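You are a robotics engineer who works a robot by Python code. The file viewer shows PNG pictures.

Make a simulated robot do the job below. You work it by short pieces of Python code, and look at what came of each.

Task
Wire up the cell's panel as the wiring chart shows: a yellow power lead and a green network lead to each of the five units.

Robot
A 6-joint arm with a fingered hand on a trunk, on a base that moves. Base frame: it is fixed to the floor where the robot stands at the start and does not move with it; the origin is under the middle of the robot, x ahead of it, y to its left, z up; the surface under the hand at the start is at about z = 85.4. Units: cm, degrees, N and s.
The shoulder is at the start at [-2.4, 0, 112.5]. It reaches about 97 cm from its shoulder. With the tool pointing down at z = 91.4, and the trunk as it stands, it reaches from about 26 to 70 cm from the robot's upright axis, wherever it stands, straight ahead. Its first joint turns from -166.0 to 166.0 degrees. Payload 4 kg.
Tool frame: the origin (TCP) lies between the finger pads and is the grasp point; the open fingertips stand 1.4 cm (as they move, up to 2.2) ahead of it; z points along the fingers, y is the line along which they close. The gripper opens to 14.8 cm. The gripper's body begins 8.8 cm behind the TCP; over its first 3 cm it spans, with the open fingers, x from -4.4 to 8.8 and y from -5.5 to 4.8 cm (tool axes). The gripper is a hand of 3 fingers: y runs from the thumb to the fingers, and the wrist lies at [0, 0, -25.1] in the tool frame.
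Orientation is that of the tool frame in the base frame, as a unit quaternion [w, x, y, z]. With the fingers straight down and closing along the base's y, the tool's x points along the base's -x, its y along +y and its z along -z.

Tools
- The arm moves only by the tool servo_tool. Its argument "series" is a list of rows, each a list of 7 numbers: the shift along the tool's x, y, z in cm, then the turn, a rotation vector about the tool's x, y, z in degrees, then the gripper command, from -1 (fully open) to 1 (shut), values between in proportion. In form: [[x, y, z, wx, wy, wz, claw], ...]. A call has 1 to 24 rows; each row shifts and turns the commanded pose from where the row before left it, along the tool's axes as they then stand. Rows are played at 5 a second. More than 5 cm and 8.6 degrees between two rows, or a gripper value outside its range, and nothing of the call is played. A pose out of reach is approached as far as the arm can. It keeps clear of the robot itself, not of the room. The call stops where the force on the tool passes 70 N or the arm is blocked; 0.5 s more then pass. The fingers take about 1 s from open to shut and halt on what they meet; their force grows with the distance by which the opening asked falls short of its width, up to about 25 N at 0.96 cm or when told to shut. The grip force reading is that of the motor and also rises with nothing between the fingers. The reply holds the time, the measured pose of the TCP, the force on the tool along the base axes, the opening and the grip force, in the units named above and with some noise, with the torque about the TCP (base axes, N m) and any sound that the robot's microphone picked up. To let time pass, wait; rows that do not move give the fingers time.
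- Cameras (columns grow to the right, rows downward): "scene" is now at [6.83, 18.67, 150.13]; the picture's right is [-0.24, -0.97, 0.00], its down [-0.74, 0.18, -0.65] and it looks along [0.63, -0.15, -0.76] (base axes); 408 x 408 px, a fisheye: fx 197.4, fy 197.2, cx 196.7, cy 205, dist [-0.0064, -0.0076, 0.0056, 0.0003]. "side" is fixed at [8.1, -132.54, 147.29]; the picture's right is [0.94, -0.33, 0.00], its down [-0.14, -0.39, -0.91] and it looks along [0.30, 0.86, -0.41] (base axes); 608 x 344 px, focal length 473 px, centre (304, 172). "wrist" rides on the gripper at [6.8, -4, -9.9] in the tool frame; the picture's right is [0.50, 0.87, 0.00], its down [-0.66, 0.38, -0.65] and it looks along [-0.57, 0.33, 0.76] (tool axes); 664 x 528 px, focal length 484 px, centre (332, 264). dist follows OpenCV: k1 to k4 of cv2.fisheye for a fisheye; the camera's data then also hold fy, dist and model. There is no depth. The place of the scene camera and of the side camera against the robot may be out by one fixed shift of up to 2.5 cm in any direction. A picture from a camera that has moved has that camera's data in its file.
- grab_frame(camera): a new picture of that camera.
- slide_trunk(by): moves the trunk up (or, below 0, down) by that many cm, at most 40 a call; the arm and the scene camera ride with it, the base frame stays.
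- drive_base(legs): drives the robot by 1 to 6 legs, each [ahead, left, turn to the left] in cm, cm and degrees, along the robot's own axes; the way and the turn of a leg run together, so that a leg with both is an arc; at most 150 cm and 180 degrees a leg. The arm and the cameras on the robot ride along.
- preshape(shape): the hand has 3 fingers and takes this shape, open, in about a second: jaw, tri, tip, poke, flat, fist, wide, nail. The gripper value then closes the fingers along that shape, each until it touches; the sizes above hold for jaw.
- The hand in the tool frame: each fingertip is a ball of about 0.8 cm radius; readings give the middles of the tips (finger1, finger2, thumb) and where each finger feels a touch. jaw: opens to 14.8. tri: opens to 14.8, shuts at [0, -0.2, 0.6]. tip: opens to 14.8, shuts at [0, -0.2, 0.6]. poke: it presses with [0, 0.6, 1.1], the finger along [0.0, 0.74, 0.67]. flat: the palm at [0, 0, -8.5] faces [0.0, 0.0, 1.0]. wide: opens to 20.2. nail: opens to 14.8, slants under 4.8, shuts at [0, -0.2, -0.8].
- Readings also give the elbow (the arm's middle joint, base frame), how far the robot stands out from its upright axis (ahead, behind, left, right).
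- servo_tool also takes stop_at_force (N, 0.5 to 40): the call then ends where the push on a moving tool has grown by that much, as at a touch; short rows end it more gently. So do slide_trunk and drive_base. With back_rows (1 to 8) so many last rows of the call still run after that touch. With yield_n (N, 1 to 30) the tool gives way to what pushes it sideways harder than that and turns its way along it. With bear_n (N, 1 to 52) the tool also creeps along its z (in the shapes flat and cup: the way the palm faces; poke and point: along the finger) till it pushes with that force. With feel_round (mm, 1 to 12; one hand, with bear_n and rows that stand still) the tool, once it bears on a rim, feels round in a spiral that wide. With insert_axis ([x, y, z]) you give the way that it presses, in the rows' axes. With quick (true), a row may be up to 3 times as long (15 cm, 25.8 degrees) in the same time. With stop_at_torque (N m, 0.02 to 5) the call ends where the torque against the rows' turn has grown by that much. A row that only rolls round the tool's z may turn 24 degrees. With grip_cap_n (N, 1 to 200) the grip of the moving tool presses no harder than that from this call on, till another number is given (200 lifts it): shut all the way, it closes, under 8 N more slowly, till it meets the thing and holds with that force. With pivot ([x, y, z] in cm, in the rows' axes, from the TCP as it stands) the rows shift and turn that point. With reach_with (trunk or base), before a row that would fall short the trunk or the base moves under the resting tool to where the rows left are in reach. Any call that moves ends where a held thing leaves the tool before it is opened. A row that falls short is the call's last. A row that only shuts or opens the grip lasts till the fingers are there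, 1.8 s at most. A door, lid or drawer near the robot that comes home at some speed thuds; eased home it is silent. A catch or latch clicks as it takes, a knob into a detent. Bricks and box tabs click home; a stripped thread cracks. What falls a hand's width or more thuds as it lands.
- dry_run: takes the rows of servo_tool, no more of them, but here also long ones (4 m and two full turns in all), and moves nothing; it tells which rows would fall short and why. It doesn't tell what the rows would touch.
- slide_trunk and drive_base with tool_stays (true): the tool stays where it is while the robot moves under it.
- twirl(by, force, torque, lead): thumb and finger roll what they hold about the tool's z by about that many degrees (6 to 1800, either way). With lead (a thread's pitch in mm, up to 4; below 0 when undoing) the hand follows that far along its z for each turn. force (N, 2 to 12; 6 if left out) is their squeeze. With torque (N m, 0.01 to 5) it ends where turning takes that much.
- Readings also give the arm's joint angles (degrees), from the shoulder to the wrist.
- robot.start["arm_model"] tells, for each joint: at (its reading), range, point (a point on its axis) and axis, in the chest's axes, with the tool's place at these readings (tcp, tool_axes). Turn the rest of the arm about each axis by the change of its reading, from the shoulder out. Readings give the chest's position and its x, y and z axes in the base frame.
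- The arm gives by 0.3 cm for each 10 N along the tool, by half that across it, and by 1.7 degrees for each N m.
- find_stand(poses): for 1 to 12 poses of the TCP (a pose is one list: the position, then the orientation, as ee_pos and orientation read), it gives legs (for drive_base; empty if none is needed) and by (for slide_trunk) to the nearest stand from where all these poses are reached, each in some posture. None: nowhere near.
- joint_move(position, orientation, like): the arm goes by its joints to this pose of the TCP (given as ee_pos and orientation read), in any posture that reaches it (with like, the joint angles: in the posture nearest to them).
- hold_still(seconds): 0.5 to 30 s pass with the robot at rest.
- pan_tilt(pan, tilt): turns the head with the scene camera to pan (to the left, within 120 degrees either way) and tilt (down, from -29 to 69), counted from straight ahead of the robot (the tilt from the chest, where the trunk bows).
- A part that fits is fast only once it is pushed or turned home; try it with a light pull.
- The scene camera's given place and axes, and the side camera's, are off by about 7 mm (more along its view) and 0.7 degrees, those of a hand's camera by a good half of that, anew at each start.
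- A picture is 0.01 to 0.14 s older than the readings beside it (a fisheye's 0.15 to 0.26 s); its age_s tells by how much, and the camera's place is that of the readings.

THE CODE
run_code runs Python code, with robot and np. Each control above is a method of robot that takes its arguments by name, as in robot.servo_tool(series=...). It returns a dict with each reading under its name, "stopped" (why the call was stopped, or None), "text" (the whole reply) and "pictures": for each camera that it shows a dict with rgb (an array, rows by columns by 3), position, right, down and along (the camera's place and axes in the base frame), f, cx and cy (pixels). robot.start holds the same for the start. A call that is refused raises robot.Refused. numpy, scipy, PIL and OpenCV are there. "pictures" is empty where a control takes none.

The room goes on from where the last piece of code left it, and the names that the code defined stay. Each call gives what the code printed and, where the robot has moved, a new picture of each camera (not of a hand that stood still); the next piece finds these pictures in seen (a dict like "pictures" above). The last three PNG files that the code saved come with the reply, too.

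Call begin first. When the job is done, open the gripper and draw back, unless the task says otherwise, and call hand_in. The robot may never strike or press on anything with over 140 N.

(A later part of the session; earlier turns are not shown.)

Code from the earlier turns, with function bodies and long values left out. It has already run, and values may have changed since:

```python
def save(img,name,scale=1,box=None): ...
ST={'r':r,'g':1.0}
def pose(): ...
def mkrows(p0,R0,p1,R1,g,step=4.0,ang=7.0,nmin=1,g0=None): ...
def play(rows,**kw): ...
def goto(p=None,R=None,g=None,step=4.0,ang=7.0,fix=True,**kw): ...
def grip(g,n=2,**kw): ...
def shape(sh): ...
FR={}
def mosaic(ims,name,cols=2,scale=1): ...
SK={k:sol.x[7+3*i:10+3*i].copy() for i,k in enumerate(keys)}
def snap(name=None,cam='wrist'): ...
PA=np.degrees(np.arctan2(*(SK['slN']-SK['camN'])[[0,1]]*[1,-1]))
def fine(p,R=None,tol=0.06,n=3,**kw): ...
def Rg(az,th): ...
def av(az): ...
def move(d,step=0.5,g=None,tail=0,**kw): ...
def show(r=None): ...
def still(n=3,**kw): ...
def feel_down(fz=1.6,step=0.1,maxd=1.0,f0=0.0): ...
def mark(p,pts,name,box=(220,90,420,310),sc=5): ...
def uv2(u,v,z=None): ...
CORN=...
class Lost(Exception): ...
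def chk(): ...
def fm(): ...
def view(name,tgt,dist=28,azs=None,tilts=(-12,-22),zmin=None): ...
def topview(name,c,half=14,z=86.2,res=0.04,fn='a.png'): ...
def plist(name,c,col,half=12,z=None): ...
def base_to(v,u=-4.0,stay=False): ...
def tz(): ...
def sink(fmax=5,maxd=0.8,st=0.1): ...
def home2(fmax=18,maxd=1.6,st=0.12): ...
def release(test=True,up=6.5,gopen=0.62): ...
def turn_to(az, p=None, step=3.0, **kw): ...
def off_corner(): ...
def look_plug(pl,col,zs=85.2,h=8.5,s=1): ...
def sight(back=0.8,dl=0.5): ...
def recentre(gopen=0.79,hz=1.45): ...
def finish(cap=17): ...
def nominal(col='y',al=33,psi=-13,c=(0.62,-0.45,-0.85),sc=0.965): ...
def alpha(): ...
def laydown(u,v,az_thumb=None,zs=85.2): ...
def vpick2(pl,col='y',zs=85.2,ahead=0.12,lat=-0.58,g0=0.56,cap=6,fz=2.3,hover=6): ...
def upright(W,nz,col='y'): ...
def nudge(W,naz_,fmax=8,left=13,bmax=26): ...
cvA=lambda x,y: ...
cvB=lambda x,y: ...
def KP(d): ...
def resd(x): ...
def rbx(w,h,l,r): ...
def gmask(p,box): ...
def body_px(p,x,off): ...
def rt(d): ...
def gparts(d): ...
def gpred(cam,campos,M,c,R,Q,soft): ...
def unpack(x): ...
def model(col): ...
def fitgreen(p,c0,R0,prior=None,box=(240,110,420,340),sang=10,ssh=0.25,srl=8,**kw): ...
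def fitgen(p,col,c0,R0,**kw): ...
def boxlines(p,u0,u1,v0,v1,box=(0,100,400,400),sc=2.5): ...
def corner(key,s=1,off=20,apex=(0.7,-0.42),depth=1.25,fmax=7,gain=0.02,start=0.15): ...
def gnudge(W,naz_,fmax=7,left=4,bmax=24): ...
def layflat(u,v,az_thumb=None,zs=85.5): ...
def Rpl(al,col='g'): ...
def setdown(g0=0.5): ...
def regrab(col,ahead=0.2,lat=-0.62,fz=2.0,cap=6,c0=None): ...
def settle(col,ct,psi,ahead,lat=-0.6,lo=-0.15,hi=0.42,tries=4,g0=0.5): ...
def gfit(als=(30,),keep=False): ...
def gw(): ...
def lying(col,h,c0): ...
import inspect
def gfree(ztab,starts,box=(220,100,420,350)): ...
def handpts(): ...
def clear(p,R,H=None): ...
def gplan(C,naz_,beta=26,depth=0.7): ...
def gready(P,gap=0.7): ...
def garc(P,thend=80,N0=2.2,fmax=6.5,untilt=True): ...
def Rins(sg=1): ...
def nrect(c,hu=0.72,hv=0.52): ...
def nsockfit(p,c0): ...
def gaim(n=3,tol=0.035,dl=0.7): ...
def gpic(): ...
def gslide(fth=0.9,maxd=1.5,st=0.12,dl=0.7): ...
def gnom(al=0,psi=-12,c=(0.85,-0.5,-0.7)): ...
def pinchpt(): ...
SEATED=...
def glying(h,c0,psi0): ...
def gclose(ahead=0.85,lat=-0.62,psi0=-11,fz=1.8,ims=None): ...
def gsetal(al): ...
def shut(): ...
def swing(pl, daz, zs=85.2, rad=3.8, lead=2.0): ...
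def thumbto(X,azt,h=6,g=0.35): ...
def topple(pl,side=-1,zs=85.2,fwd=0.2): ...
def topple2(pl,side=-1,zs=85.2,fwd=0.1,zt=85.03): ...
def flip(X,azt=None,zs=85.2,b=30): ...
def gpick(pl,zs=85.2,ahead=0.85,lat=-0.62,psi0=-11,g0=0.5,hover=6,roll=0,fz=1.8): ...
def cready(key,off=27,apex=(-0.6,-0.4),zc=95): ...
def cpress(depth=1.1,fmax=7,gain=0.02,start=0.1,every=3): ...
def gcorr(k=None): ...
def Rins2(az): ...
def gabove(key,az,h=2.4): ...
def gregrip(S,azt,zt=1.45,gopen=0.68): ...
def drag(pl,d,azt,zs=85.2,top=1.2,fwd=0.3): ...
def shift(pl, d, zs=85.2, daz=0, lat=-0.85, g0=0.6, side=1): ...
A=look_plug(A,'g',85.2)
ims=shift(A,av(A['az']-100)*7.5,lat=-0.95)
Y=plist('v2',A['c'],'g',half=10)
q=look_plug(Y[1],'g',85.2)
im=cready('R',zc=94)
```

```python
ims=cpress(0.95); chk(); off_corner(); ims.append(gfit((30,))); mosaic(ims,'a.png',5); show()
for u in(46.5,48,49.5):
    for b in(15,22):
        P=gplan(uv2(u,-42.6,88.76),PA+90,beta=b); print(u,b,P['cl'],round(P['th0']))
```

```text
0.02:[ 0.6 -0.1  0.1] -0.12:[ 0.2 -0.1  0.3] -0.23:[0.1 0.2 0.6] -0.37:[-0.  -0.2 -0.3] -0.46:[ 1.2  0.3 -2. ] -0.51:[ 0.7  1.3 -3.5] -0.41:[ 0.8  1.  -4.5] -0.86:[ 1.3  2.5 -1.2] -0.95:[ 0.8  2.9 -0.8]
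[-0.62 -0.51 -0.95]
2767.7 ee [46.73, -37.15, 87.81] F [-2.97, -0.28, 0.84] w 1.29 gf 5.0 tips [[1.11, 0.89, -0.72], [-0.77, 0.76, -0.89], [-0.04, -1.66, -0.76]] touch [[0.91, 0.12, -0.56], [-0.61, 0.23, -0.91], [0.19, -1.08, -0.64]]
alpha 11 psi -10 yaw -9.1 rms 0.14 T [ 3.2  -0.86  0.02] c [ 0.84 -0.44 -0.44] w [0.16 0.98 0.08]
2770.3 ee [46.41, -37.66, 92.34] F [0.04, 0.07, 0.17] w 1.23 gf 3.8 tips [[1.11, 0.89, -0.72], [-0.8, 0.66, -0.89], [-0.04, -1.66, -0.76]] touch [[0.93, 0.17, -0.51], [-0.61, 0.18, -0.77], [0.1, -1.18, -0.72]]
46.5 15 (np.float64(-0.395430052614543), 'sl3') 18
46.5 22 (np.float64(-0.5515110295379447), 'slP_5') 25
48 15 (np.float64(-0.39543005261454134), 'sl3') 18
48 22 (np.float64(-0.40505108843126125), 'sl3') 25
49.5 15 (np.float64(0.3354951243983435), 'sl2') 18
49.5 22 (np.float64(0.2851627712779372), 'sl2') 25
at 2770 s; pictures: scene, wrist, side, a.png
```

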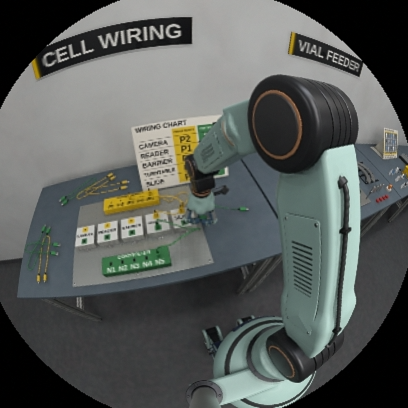

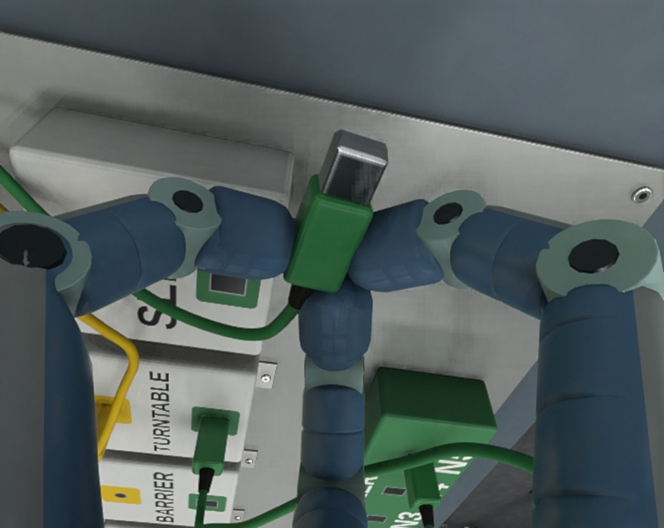

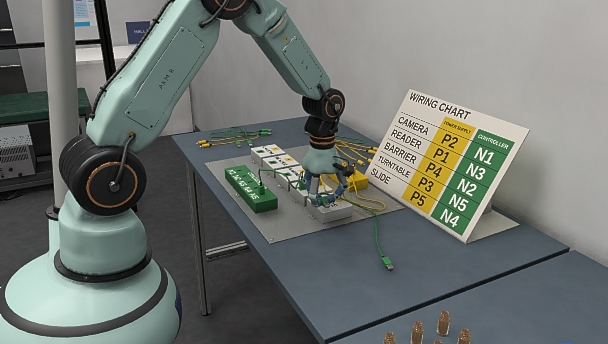

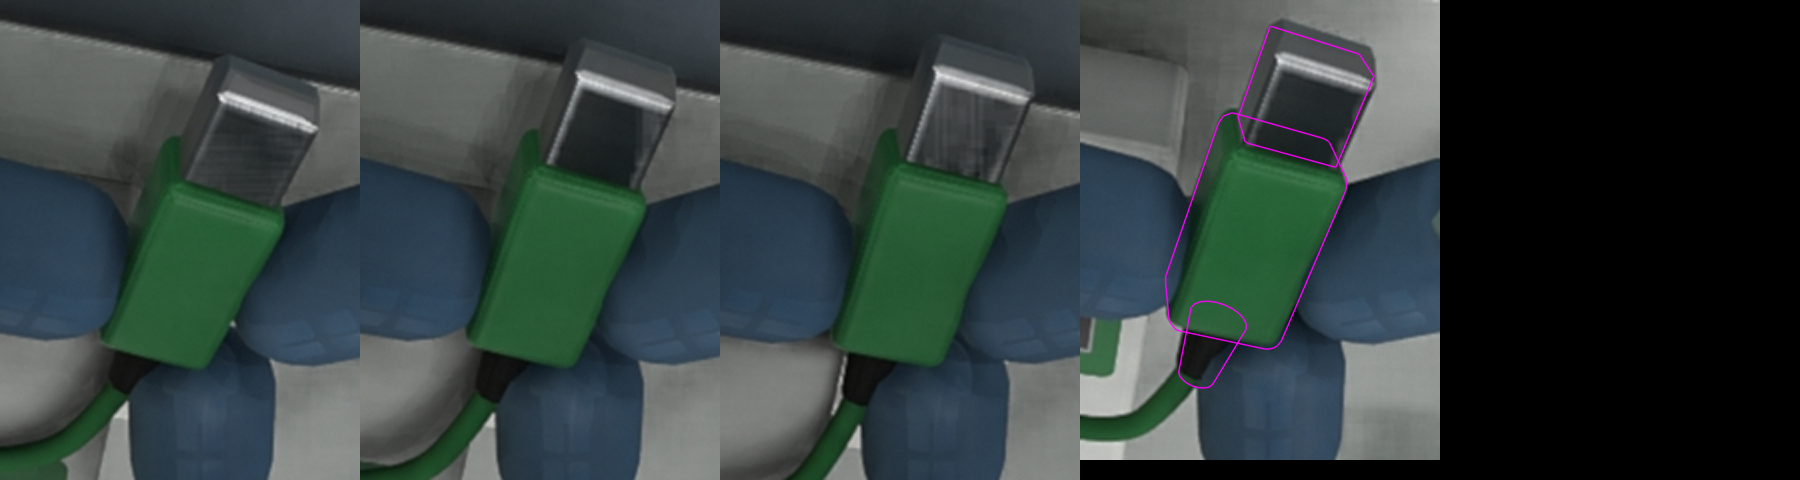

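```python
im=cready('R',apex=(-0.5,-0.15),off=24,zc=92); ims=cpress(0.95,gain=0.01); chk(); off_corner(); ims.append(gfit((30,))); mosaic(ims,'a.png',5); show()
```

```text
-0.05:[-0.2 -0.1  0.4] -0.25:[-0.1 -0.2  0.4] -0.37:[ 0.3 -0.2 -0.5] -0.41:[ 0.5  0.1 -2. ] -0.42:[ 0.6  0.2 -4.5] -0.47:[ 0.2  0.2 -6.5] -0.74:[-0.2  0.1 -5.1] -0.93:[ 1.  -0.1 -4.4] -1.14:[ 0.9  0.  -3.4]
[-0.47 -0.15 -1.14]
2784.3 ee [47.09, -37.05, 87.62] F [-0.26, -0.91, 3.43] w 1.26 gf 5.2 tips [[1.05, 0.74, -0.9], [-0.45, 0.6, -1.17], [0.02, -1.66, -0.69]] touch [[0.85, 0.17, -0.51], [-0.29, 0.24, -0.88], [0.11, -1.23, -0.77]]
alpha 28 psi -13 yaw -14.0 rms 0.17 T [ 3.27 -1.06  0.69] c [ 1.16 -0.59 -0.44] w [ 0.24  0.97 -0.05]
2786.7 ee [46.92, -37.6, 92.3] F [-0.53, 0.25, -0.08] w 1.07 gf 3.8 tips [[0.9, 0.78, -0.82], [-0.75, 0.58, -0.97], [0.02, -1.66, -0.69]] touch [[0.8, 0.2, -0.68], [-0.45, 0.03, -1.03], [0.09, -1.19, -0.7]]
at 2787 s; pictures: scene, wrist, side, a.png
```

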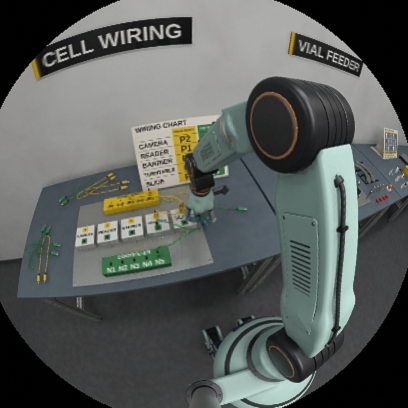

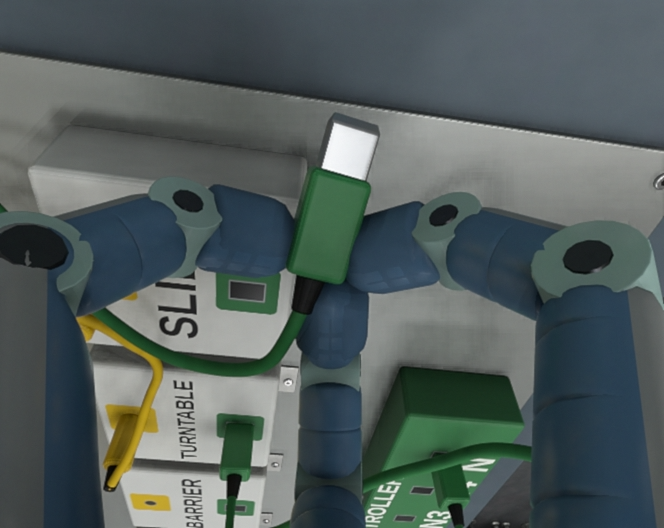

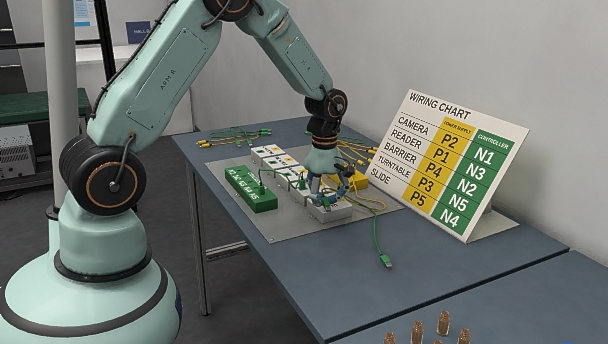

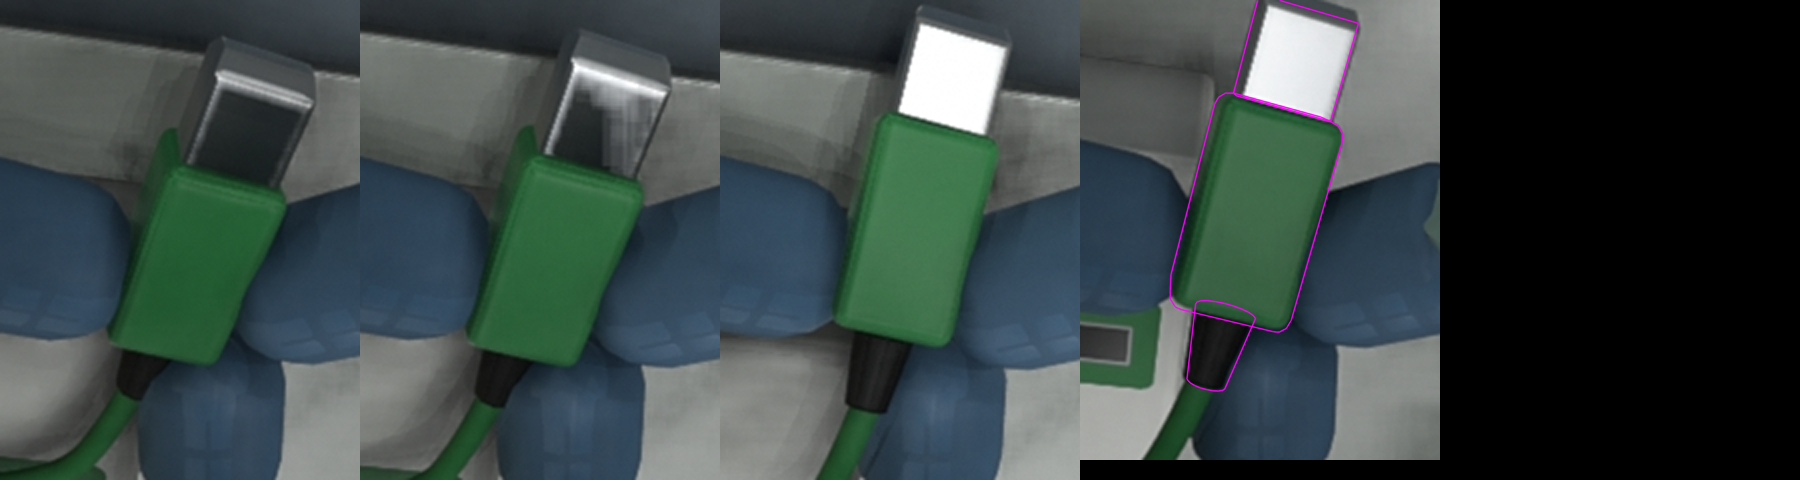

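```python
for u in(43.2,44.2,45.2,49.7):
    print(u,[(b,round(float(P['cl'][0]),2),P['cl'][1],round(P['th0'])) for b in(10,16,22) for P in [gplan(uv2(u,-42.6,88.76),PA+90,beta=b,depth=0.6)]])
for v in(-12,-17):
    print(v,[(b,round(float(P['cl'][0]),2),P['cl'][1],round(P['th0'])) for b in(10,16,22,26) for P in [gplan(uv2(28.75,v,88.76),PA,beta=b,depth=0.6)]])
```

```text
43.2 [(10, 0.64, 'sl3', 31), (16, 0.62, 'sl3', 37), (22, 0.61, 'sl3', 43)]
44.2 [(10, 0.64, 'sl3', 31), (16, 0.62, 'sl3', 37), (22, 0.53, 'slP_5', 43)]
45.2 [(10, 0.64, 'sl3', 31), (16, 0.46, 'slP_5', 37), (22, 0.08, 'slP_5', 43)]
49.7 [(10, 1.2, 'sl3', 31), (16, 1.18, 'sl3', 37), (22, 1.17, 'sl3', 43)]
-12 [(10, 0.65, 'ctl3', 31), (16, 0.63, 'ctl3', 37), (22, 0.61, 'ctl3', 43), (26, 0.6, 'ctl3', 47)]
-17 [(10, 0.65, 'ctl3', 31), (16, 0.63, 'ctl3', 37), (22, 0.61, 'ctl3', 43), (26, 0.6, 'ctl3', 47)]
at 2787 s; pictures: none, as the robot has not moved
```

```python
P=gplan(uv2(43.6,-42.6,88.76),PA+90,beta=18,depth=0.62); goto(uv2(41,-47,93),step=1.5); ims=[gready(P)]; ims.append(gfit((30,),keep=True)); a=ST['F']['R'][:,2]
try:
    if np.degrees(np.arcsin(a[2]))>20 and ST['F']['x'][0]<1.4: ims+=garc(P)
finally: mosaic(ims,'a.png',5)
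```

```text
f0 [ 0.11  0.16 -0.37] None
alpha 29 psi -13 yaw -14.4 rms 0.14 T [ 3.26 -1.09  0.69] c [ 1.19 -0.63 -0.49] w [ 0.25  0.97 -0.06]
contact after 0.88 [ 0.1 -1.6  0.4]
40:1.6,0.2,0.4(-0.16) 47:0.6,0.2,-0.1(-0.25) 51:1.2,-0.1,0.1(-0.13) 50:1.0,-0.1,0.0(-0.03) 52:1.5,-0.3,0.3(0.06) 56:1.4,0.1,0.7(-0.03) 58:2.2,-0.3,0.7(0.20) 61:1.4,-0.3,0.2(-0.03) 67:1.6,0.1,0.2(0.03) 67:1.6,-0.2,-0.1(0.23) 71:1.5,-0.0,0.6(0.02) 76:1.6,-0.5,0.1(0.05) 76:1.8,0.0,0.4(0.16) 80:1.4,0.6,0.3(0.15) 83:1.5,0.4,0.4(0.16)
2818.4 ee [49.36, -37.63, 90.93] F [-0.06, -1.37, 0.06] w 0.95 gf 3.3 tips [[1.06, 0.91, -0.72], [-0.72, 0.35, -1.08], [0.02, -1.66, -0.69]] touch [[0.82, 0.23, -0.59], [-0.14, 0.23, -0.66], [0.19, -1.09, -0.48]]
14:1.5,-0.0,0.4 11:1.5,0.3,0.3 7:1.0,0.1,0.1 4:1.0,-0.1,0.1 0:1.1,-0.2,0.6
2828.2 ee [49.44, -38.4, 93.32] F [-0.7, -0.09, -0.16] w 0.95 gf 3.9 tips [[1.06, 0.91, -0.72], [-0.72, 0.35, -1.08], [0.01, -1.54, -0.73]] touch [[0.78, 0.29, -0.49], [-0.14, 0.22, -0.75], [0.26, -1.05, -0.52]]
alpha 78 psi -20 yaw -18.4 rms 0.12 T [ 1.04 -0.51  2.88] c [ 0.58 -0.34  0.49] w [0.32 0.95 0.01]
at 2828 s; pictures: scene, wrist, side, a.png
```

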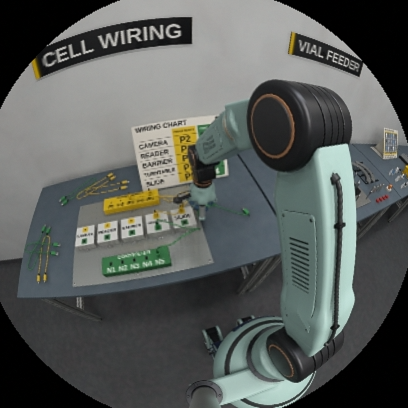

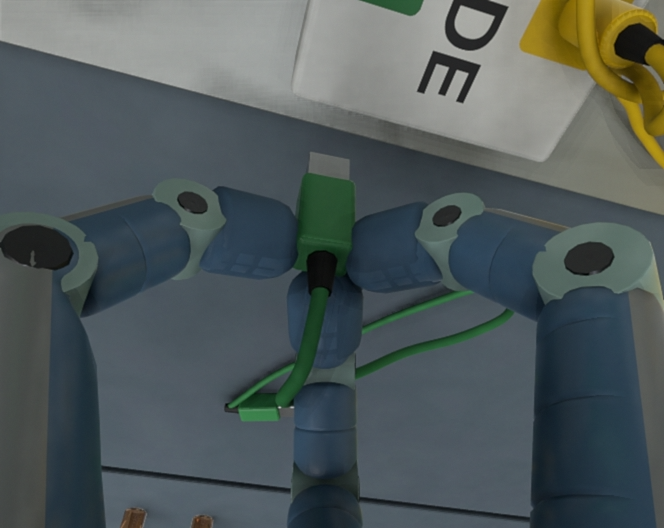

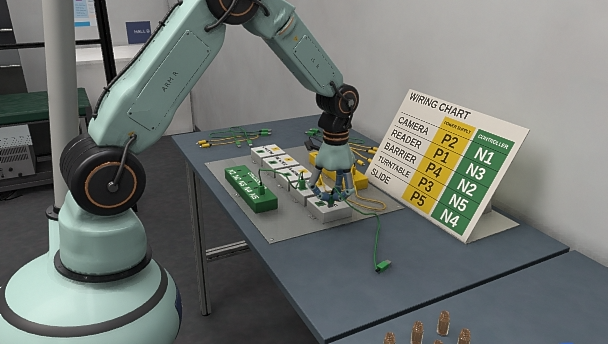

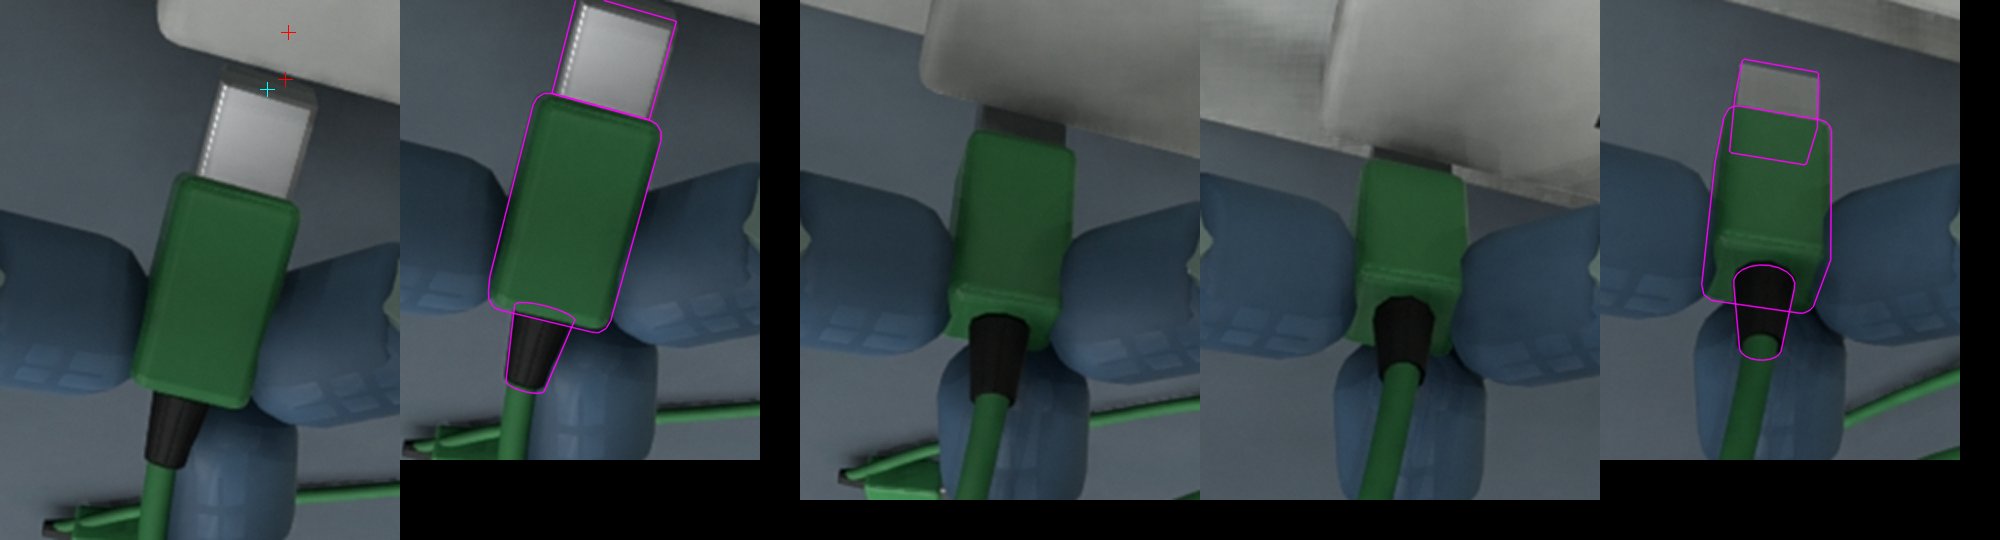

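```python
def gslide(fth=0.9,maxd=1.5,st=0.12,dl=0.7):
    f0=still(3); out=[]; ST['f0']=f0
    move(ST['d']*0.15-[0,0,dl],0.3,tail=3); d=0.15; ims=[gpic()]
    while d<maxd:
        move(ST['d']*st,0.3,tail=3); d+=st; f=fm()-f0; out.append('%.2f %s'%(tz(),np.round(f,1)))
        if np.linalg.norm(f)>fth: break
    print('; '.join(out)); return ims+[gpic()]
gcorr(); ims=[gabove('slN',170)]; sight(back=0.7,dl=0.7); ims.append(gaim()); ims+=gslide(); sink(3.5,0.6); ims.append(gpic()); mosaic(ims[1:],'a.png',4)
```

```text
k 0.998 [ 1.05 -0.52  2.85]
thumb 170 tilt 12 (np.float64(1.0999191749540074), 'sl0')
socket off [0.3  0.04 0.  ]
aim err [-0.17  0.02] fit 0.11
aim err [-0.07  0.  ] fit 0.10
aim err [-0.07  0.  ] fit 0.10
aim err [ 0.03 -0.01] fit 0.09
0.26 [ 0.1 -0.3  0.1]; 0.24 [-0.1 -0.3 -0.2]; 0.06 [ 0.  -0.3  0.4]; -0.01 [ 0.3 -0.2  0.2]; -0.10 [ 0.   0.  -0.2]; -0.19 [-0.5 -0.3  1.2]
-0.32 [-0.4 -0.2  2.2]; -0.34 [0.1 0.2 2.5]; -0.35 [-0.2  0.   3.4]; -0.32 [-0.3 -0.2  4.8]
2848.0 ee [48.76, -32.71, 91.47] F [-0.36, 0.07, 4.53] w 0.91 gf 5.3 tips [[0.99, 0.9, -0.82], [-0.68, 0.27, -0.99], [0.01, -1.54, -0.73]] touch [[0.81, 0.41, -0.25], [-0.1, 0.15, -0.83], [0.24, -1.07, -0.31]]
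at 2848 s; pictures: scene, wrist, side, a.png
```

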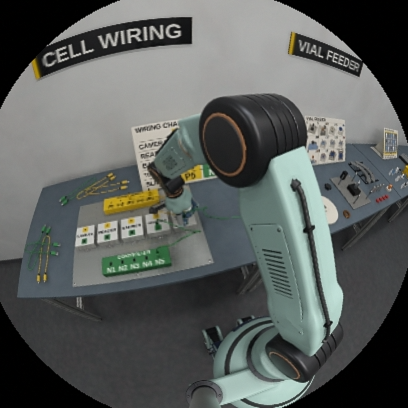

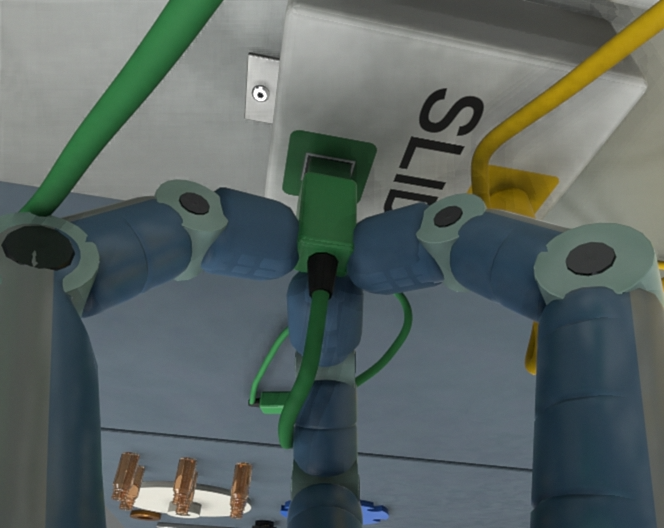

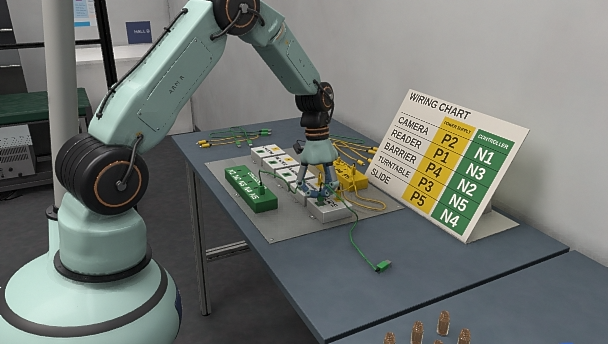

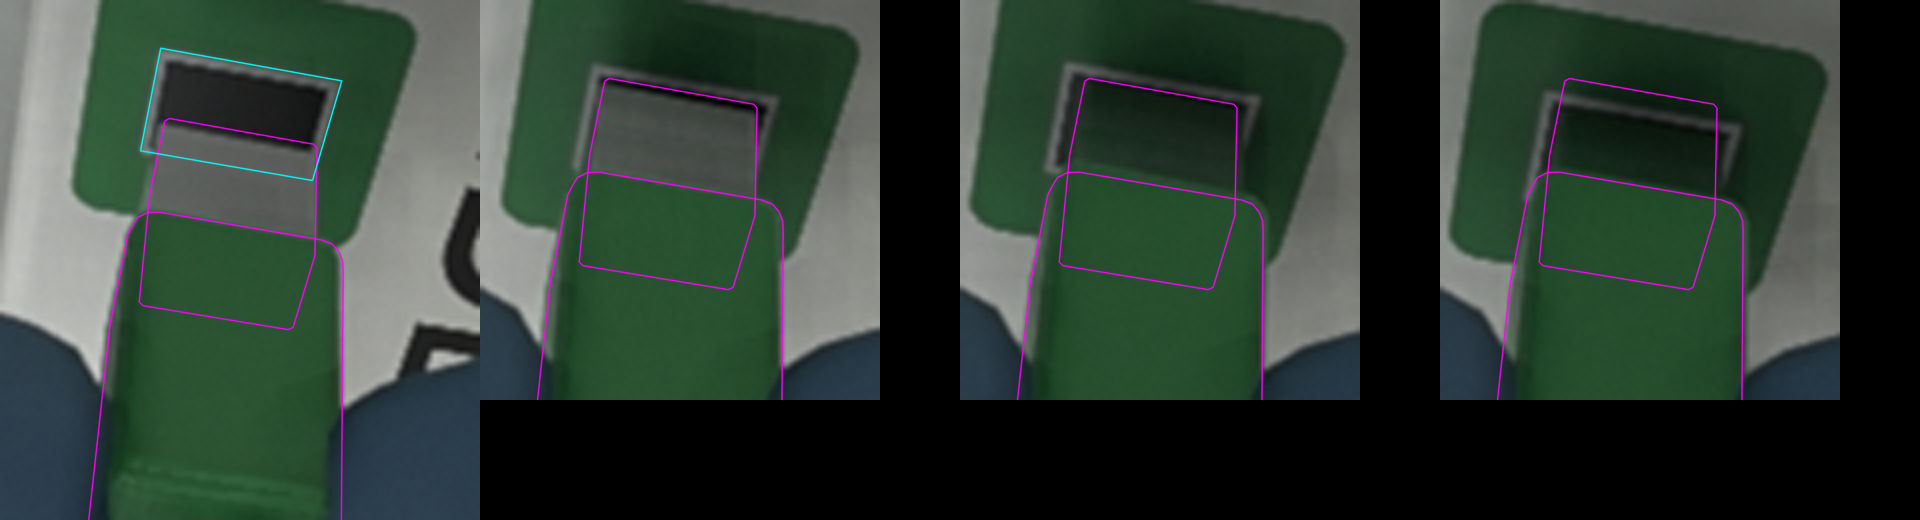

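```python
grip(1.0,3,grip_cap_n=11); sink(8,0.7); ims=[gpic()]; chk(); grip(1.0,3,grip_cap_n=16); h=home2(fmax=19); print(h); ims.append(gpic()); mosaic(ims,'a.png',2)
```

```text
-0.68 [-0.8 -0.1  3.7]; -0.70 [-0.2 -0.3  5.8]; -0.70 [-0.1 -0.9  6.8]; -0.74 [-1.2 -0.5  7.6]; -0.73 [-0.1 -0.5  8.1]
2853.2 ee [48.79, -32.8, 91.06] F [-0.15, -0.21, 7.8] w 0.86 gf 11.4 tips [[0.81, 1.09, -0.76], [-0.53, 0.3, -1.09], [0.01, -1.54, -0.73]] touch [[0.65, 0.44, -0.16], [0.1, 0.25, -0.72], [0.44, -1.15, -0.22]]
2.19 [-0.2 -0.6  9.4] d0.1; 2.06 [-0.1 -1.2 11. ] d0.1; 2.01 [-0.7 -1.2 11.3] d0.1; 1.99 [-0.4 -0.9 12.3] d0.1; 1.69 [-3.5 -3.3 10.8] d0.3; 1.64 [-3. -2. 12.] d0.3; 1.60 [-1.3 -2.1 13.6] d0.3; 1.56 [-2.4 -2.  14.6] d0.4; 1.58 [-0.4 -2.  15.8] d0.4; 1.09 [-0.8 -3.8 12.3] d0.7
2862.9 ee [48.46, -32.97, 89.85] F [-0.79, -3.78, 12.29] w 0.72 gf 16.5 tips [[0.14, 0.96, -1.31], [-0.43, -0.03, -1.3], [-0.04, -1.26, -0.91]] touch [[0.2, 0.57, -1.04], None, [0.17, -0.87, -0.58]]
False
at 2863 s; pictures: scene, wrist, side, a.png
```

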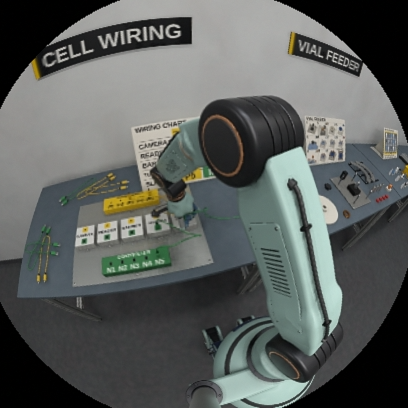

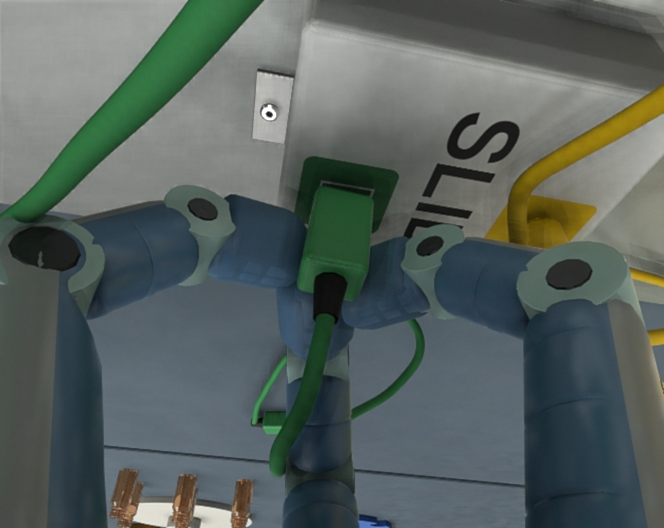

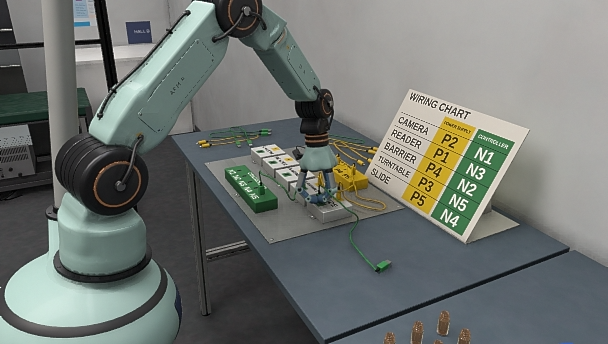

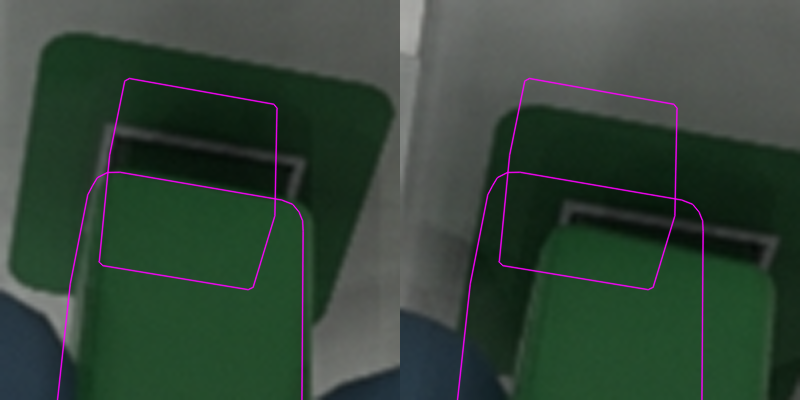

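```python
ims=gregrip(ST['c'],187.6); h,im=finish(); print(h); ims.append(im); mosaic(ims,'a.png',3)
if h: print(release()); SEATED.append('slN')
```

```text
goto err 0.5833601739414358 0.5934223206022335
2871.8 ee [48.58, -32.14, 90.11] F [-0.27, 0.04, 0.36] w 1.47 gf 3.7 tips [[1.36, 0.77, -0.84], [-1.13, 0.64, -0.91], [0.03, -1.57, -0.84]] touch [[0.81, 0.49, -0.74], [-0.45, 0.52, -0.9], [0.0, -0.93, -0.9]]
centre (array([ 0.16, -0.09]), np.float64(1.4813765071323093))
1.23 [ 2.6 -0.4  2.3] d0.1; 1.20 [ 1.  -0.   4.8] d0.1; 1.18 [ 0.7 -0.4  6.8] d0.1; 1.13 [ 0.3 -0.4  8.6] d0.2; 0.79 [-0.1 -0.3  9.1] d0.1['heard: snap']; 0.77 [ 1.4 -0.3  8.9] d0.1; 0.74 [-0.1 -0.4 11. ] d0.1; 0.74 [-0.4 -0.3 12.1] d0.1; 0.72 [-0.4 -0.6 14. ] d0.1; 0.77 [-0.9 -0.8 15.5] d0.1
2882.7 ee [48.58, -32.23, 89.53] F [-0.88, -0.76, 15.52] w 1.51 gf 16.7 tips [[1.32, 0.8, -0.91], [-1.14, 0.68, -0.91], [-0.02, -1.4, -0.98]] touch [[0.73, 0.59, -0.59], [-0.53, 0.63, -0.41], [0.15, -0.91, -0.59]]
True
pull 1.19 [-1.07 -0.65 -2.69]
2900.3 ee [48.68, -32.05, 96.42] F [0.08, -0.19, 0.17] w 2.76 gf 0.1 tips [[1.94, 1.13, -0.83], [-2.01, 1.11, -0.78], [0.0, -2.24, -0.82]] touch None
True
at 2900 s; pictures: scene, wrist, side, a.png
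```

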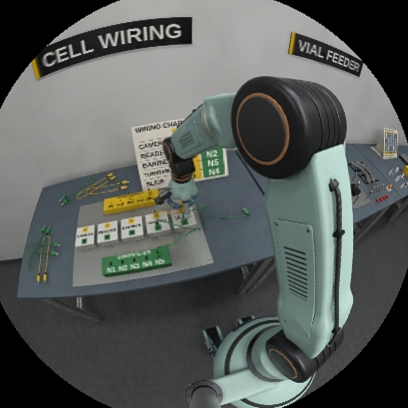

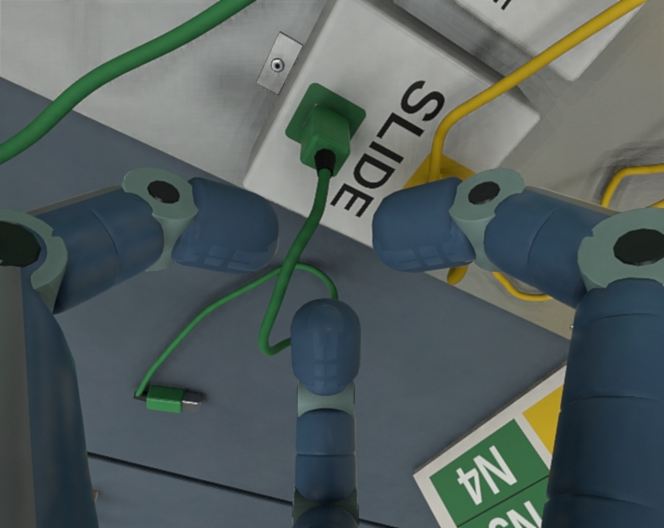

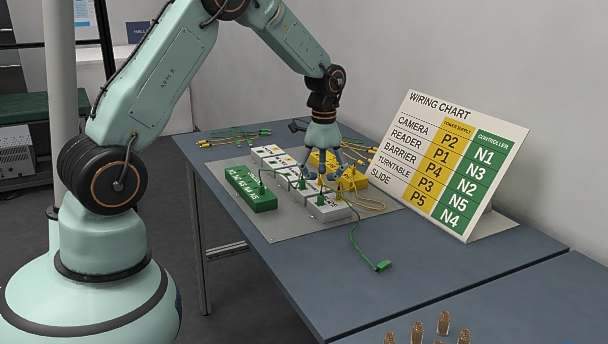

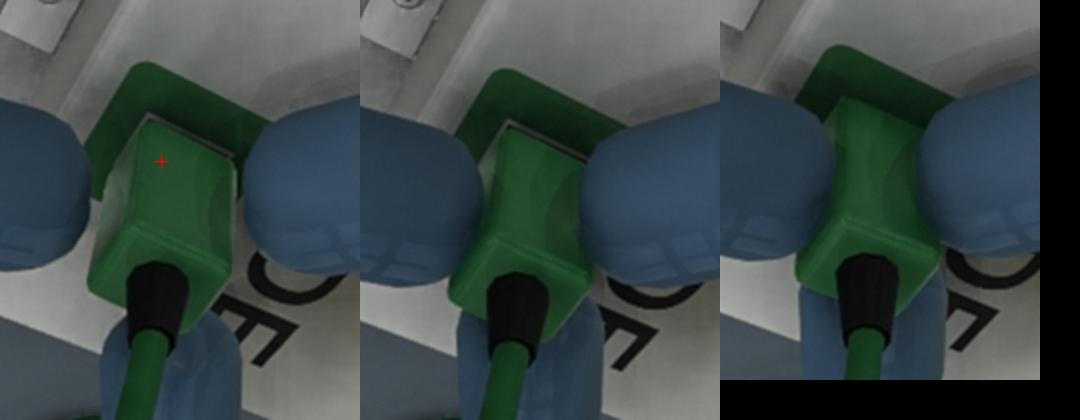

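```python
move([0,0,7],1.0,stop_at_force=3,tail=1); grip(-0.6,4)
tgt=uv2(43,-56,85.5); p=view('v1',tgt,dist=34); topview('v1',tgt,half=18,res=0.045); Y=plist('v1',tgt,'g',half=16)
```

```text
at 2908 s; pictures: scene, wrist, side, a.png
```

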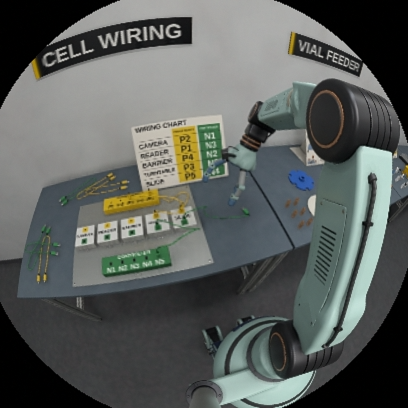

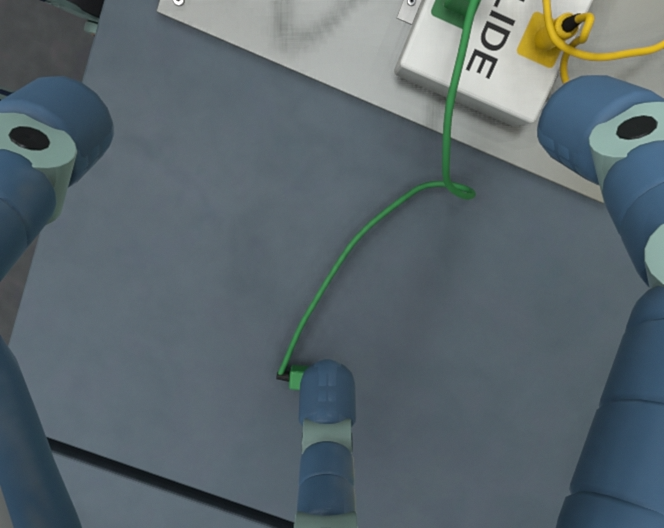

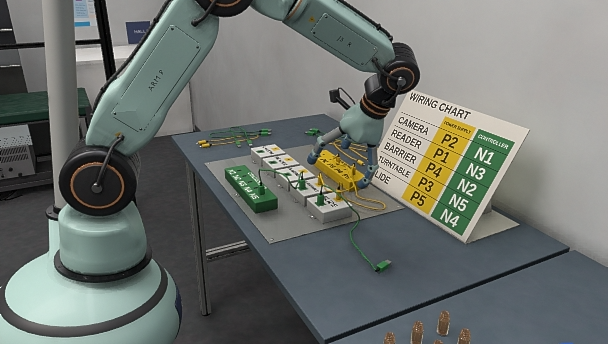

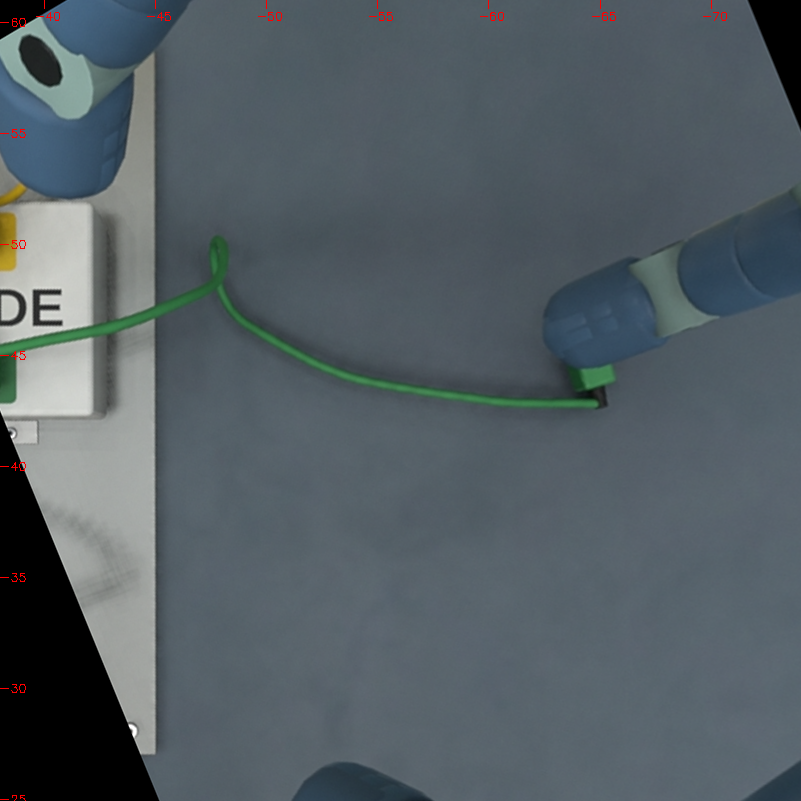

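```python
def nose(pl,daz,zs=85.2,rad=3.0,zt=None):
    # swing a lying plug about its cord joint with the thumb's tip; daz<0 clockwise
    J=np.array(pl['c'])-1.9*av(pl['az']); J[2]=zs; sg=np.sign(daz); t=np.array([0,-3.15,0])
    def PR(a,l):
        R=Rg(a-90*sg,0); return J+rad*av(a)-av(a+90*sg)*l-R@t,R
    p,R=PR(pl['az'],2.0); thumbto(p+R@t+[0,0,0.8],pl['az']-90*sg); move([0,0,-1.6],0.35,stop_at_force=2.5); ok,f=feel_down(1.0,0.12,1.0); z=pose()[0][2]; print('touch',ok,z)
    if not ok or abs(z-zs+0.15)>0.45: show(); raise Lost('odd touch')
    z+=0.5; move([0,0,0.5],0.25); rows=[]; p0,R0=pose()
    for a in np.linspace(pl['az'],pl['az']+daz,int(abs(daz)/6)+1):
        p,R=PR(a,1.35); p[2]=z; rows+=mkrows(p0,R0,p,R,ST['g'],step=0.5); p0,R0=p,R
    play(rows+[[0,0,0,0,0,0,ST['g']]]*2,stop_at_force=4); im=snap()['rgb']
    move(-R0[:,1]*0.5,0.35); move([0,0,7],1.0,tail=2); return im
q=look_plug(dict(c=uv2(44.6,-64.6,85.9),az=PA+13),'g',85.35); im=nose(q,-58); q2=look_plug(dict(c=np.array(q['c'])-1.9*av(q['az'])+1.9*av(q['az']-58),az=q['az']-58),'g',85.35); save(FR['lk']['rgb'],'a.png')
```

```text
plug [ 44.68 -64.68] az 26.0 2.66 1.72 moved [ 0.09 -0.07]
touch True 84.97
plug [ 44.16 -66.72] az -32.3 2.66 1.76 moved [-0.14 -0.25]
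at 2938 s; pictures: scene, wrist, side, a.png
```

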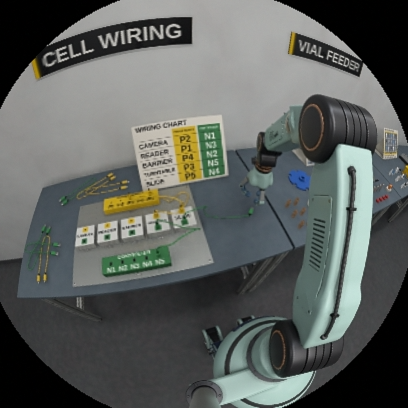

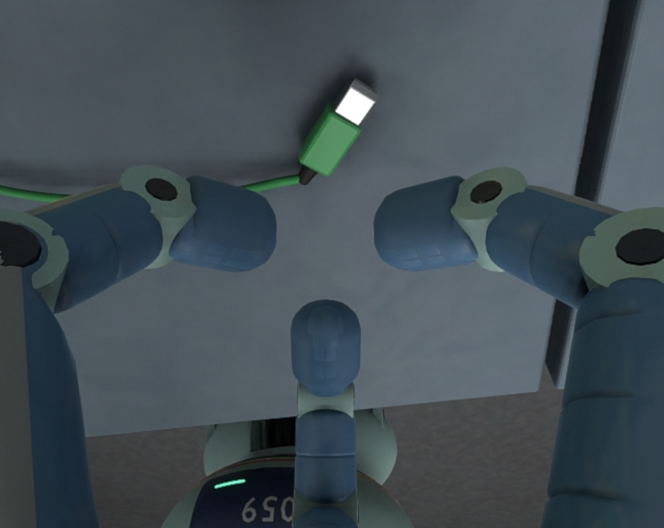

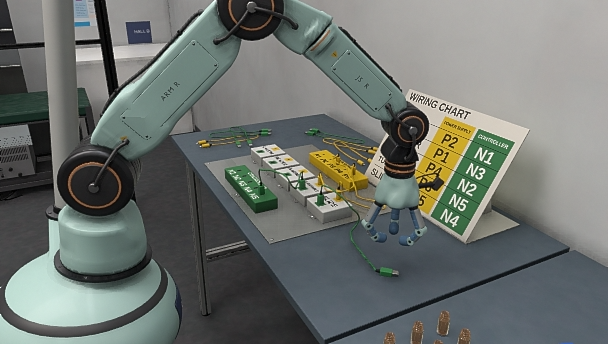

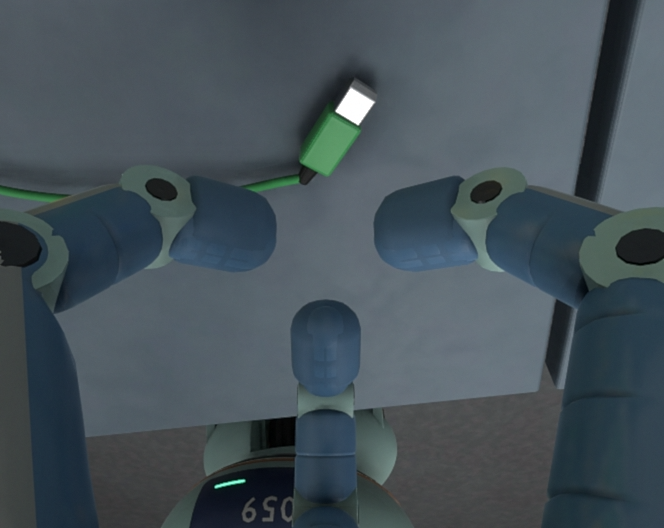

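```python
gpick(q2,ahead=0.62,lat=-0.56,psi0=-7,g0=0.52,fz=3.2)
move([0,0,5],1.2); goto(uv2(40,-50,93),step=2); chk(); base_to(-1,u=-4,stay=True); chk()
C,caz=CORN['R']; R=Rg(caz-90+24,0); print(clear(C-R@[-0.5,-0.15,0]+[0,0,0.9],R), [ (k) for k in SEATED])
H=handpts(); X=H[:,:3]@R.T+C-R@[-0.5,-0.15,1.1]*np.array([1,1,1]); X[:,2]=88.76-1.1-H[:,2]
d=np.hypot(np.linalg.norm(X[:,:2]-SK['slN'][:2],axis=1),np.maximum(0,X[:,2]-91.2))-0.85-H[:,3]; print('slN clearance',d.min(),d.argmin())
im=cready('R',apex=(-0.5,-0.15),off=24,zc=95); mosaic([im,gfit((0,),keep=True)],'a.png',2); show()
```

```text
touch at 85.06 [[1.74, 1.32, -0.01], [-1.73, 1.18, -0.04], [0.05, -2.48, 0.02]]
lying c [ 0.65 -0.78 -0.36] psi -5.2 k 1.039 rms 0.15 roll 0
lying c [ 0.54 -0.58 -0.36] psi -5.4 k 1.039 rms 0.14 roll 0
2956.9 ee [51.9, -60.24, 84.85] F [0.0, 0.05, 2.8] w 1.76 gf 5.7 tips [[1.33, 0.83, -0.81], [-0.91, 0.59, -0.95], [-0.01, -1.83, -0.88]] touch [[1.19, 0.03, -0.59], [-0.73, 0.0, -0.86], [0.03, -1.45, -0.54]]
2959.3 ee [51.95, -60.33, 85.64] F [0.09, -0.05, -0.11] w 1.19 gf 6.0 tips [[0.87, 0.79, -0.97], [-0.55, 0.64, -0.94], [0.03, -1.78, -0.77]] touch [[0.66, 0.22, -0.62], [-0.4, 0.14, -0.77], [0.17, -1.23, -0.77]]
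alpha 11 psi -12 yaw -11.2 rms 0.31 T [ 3.66 -1.25 -0.69] c [ 1.33 -0.74 -1.16] w [0.19 0.98 0.1 ]
goto err 0.30247238083547634 0.19463872378784813
base None [-3.72 -1.88] 7.3 [46.21, -45.27, 92.9]
(np.float64(0.8602822075216936), 'slN_13') ['slP', 'P5', 'ttP', 'P3', 'ttN', 'N5', 'slN']
slN clearance 0.4981887880225564 14
alpha 2 psi -12 yaw -11.8 rms 0.27 T [ 3.81 -1.43 -0.92] c [ 1.43 -0.92 -1.01] w [0.2  0.97 0.13]
2980.0 ee [47.11, -37.03, 89.59] F [-0.2, -0.1, -0.5] w 1.14 gf 4.7 tips [[0.98, 0.74, -0.91], [-0.55, 0.64, -0.94], [-0.01, -1.8, -0.71]] touch [[0.73, 0.2, -0.74], [-0.47, 0.15, -0.77], [0.16, -1.17, -0.74]]
at 2980 s; pictures: scene, wrist, side, pick.png, a.png
```

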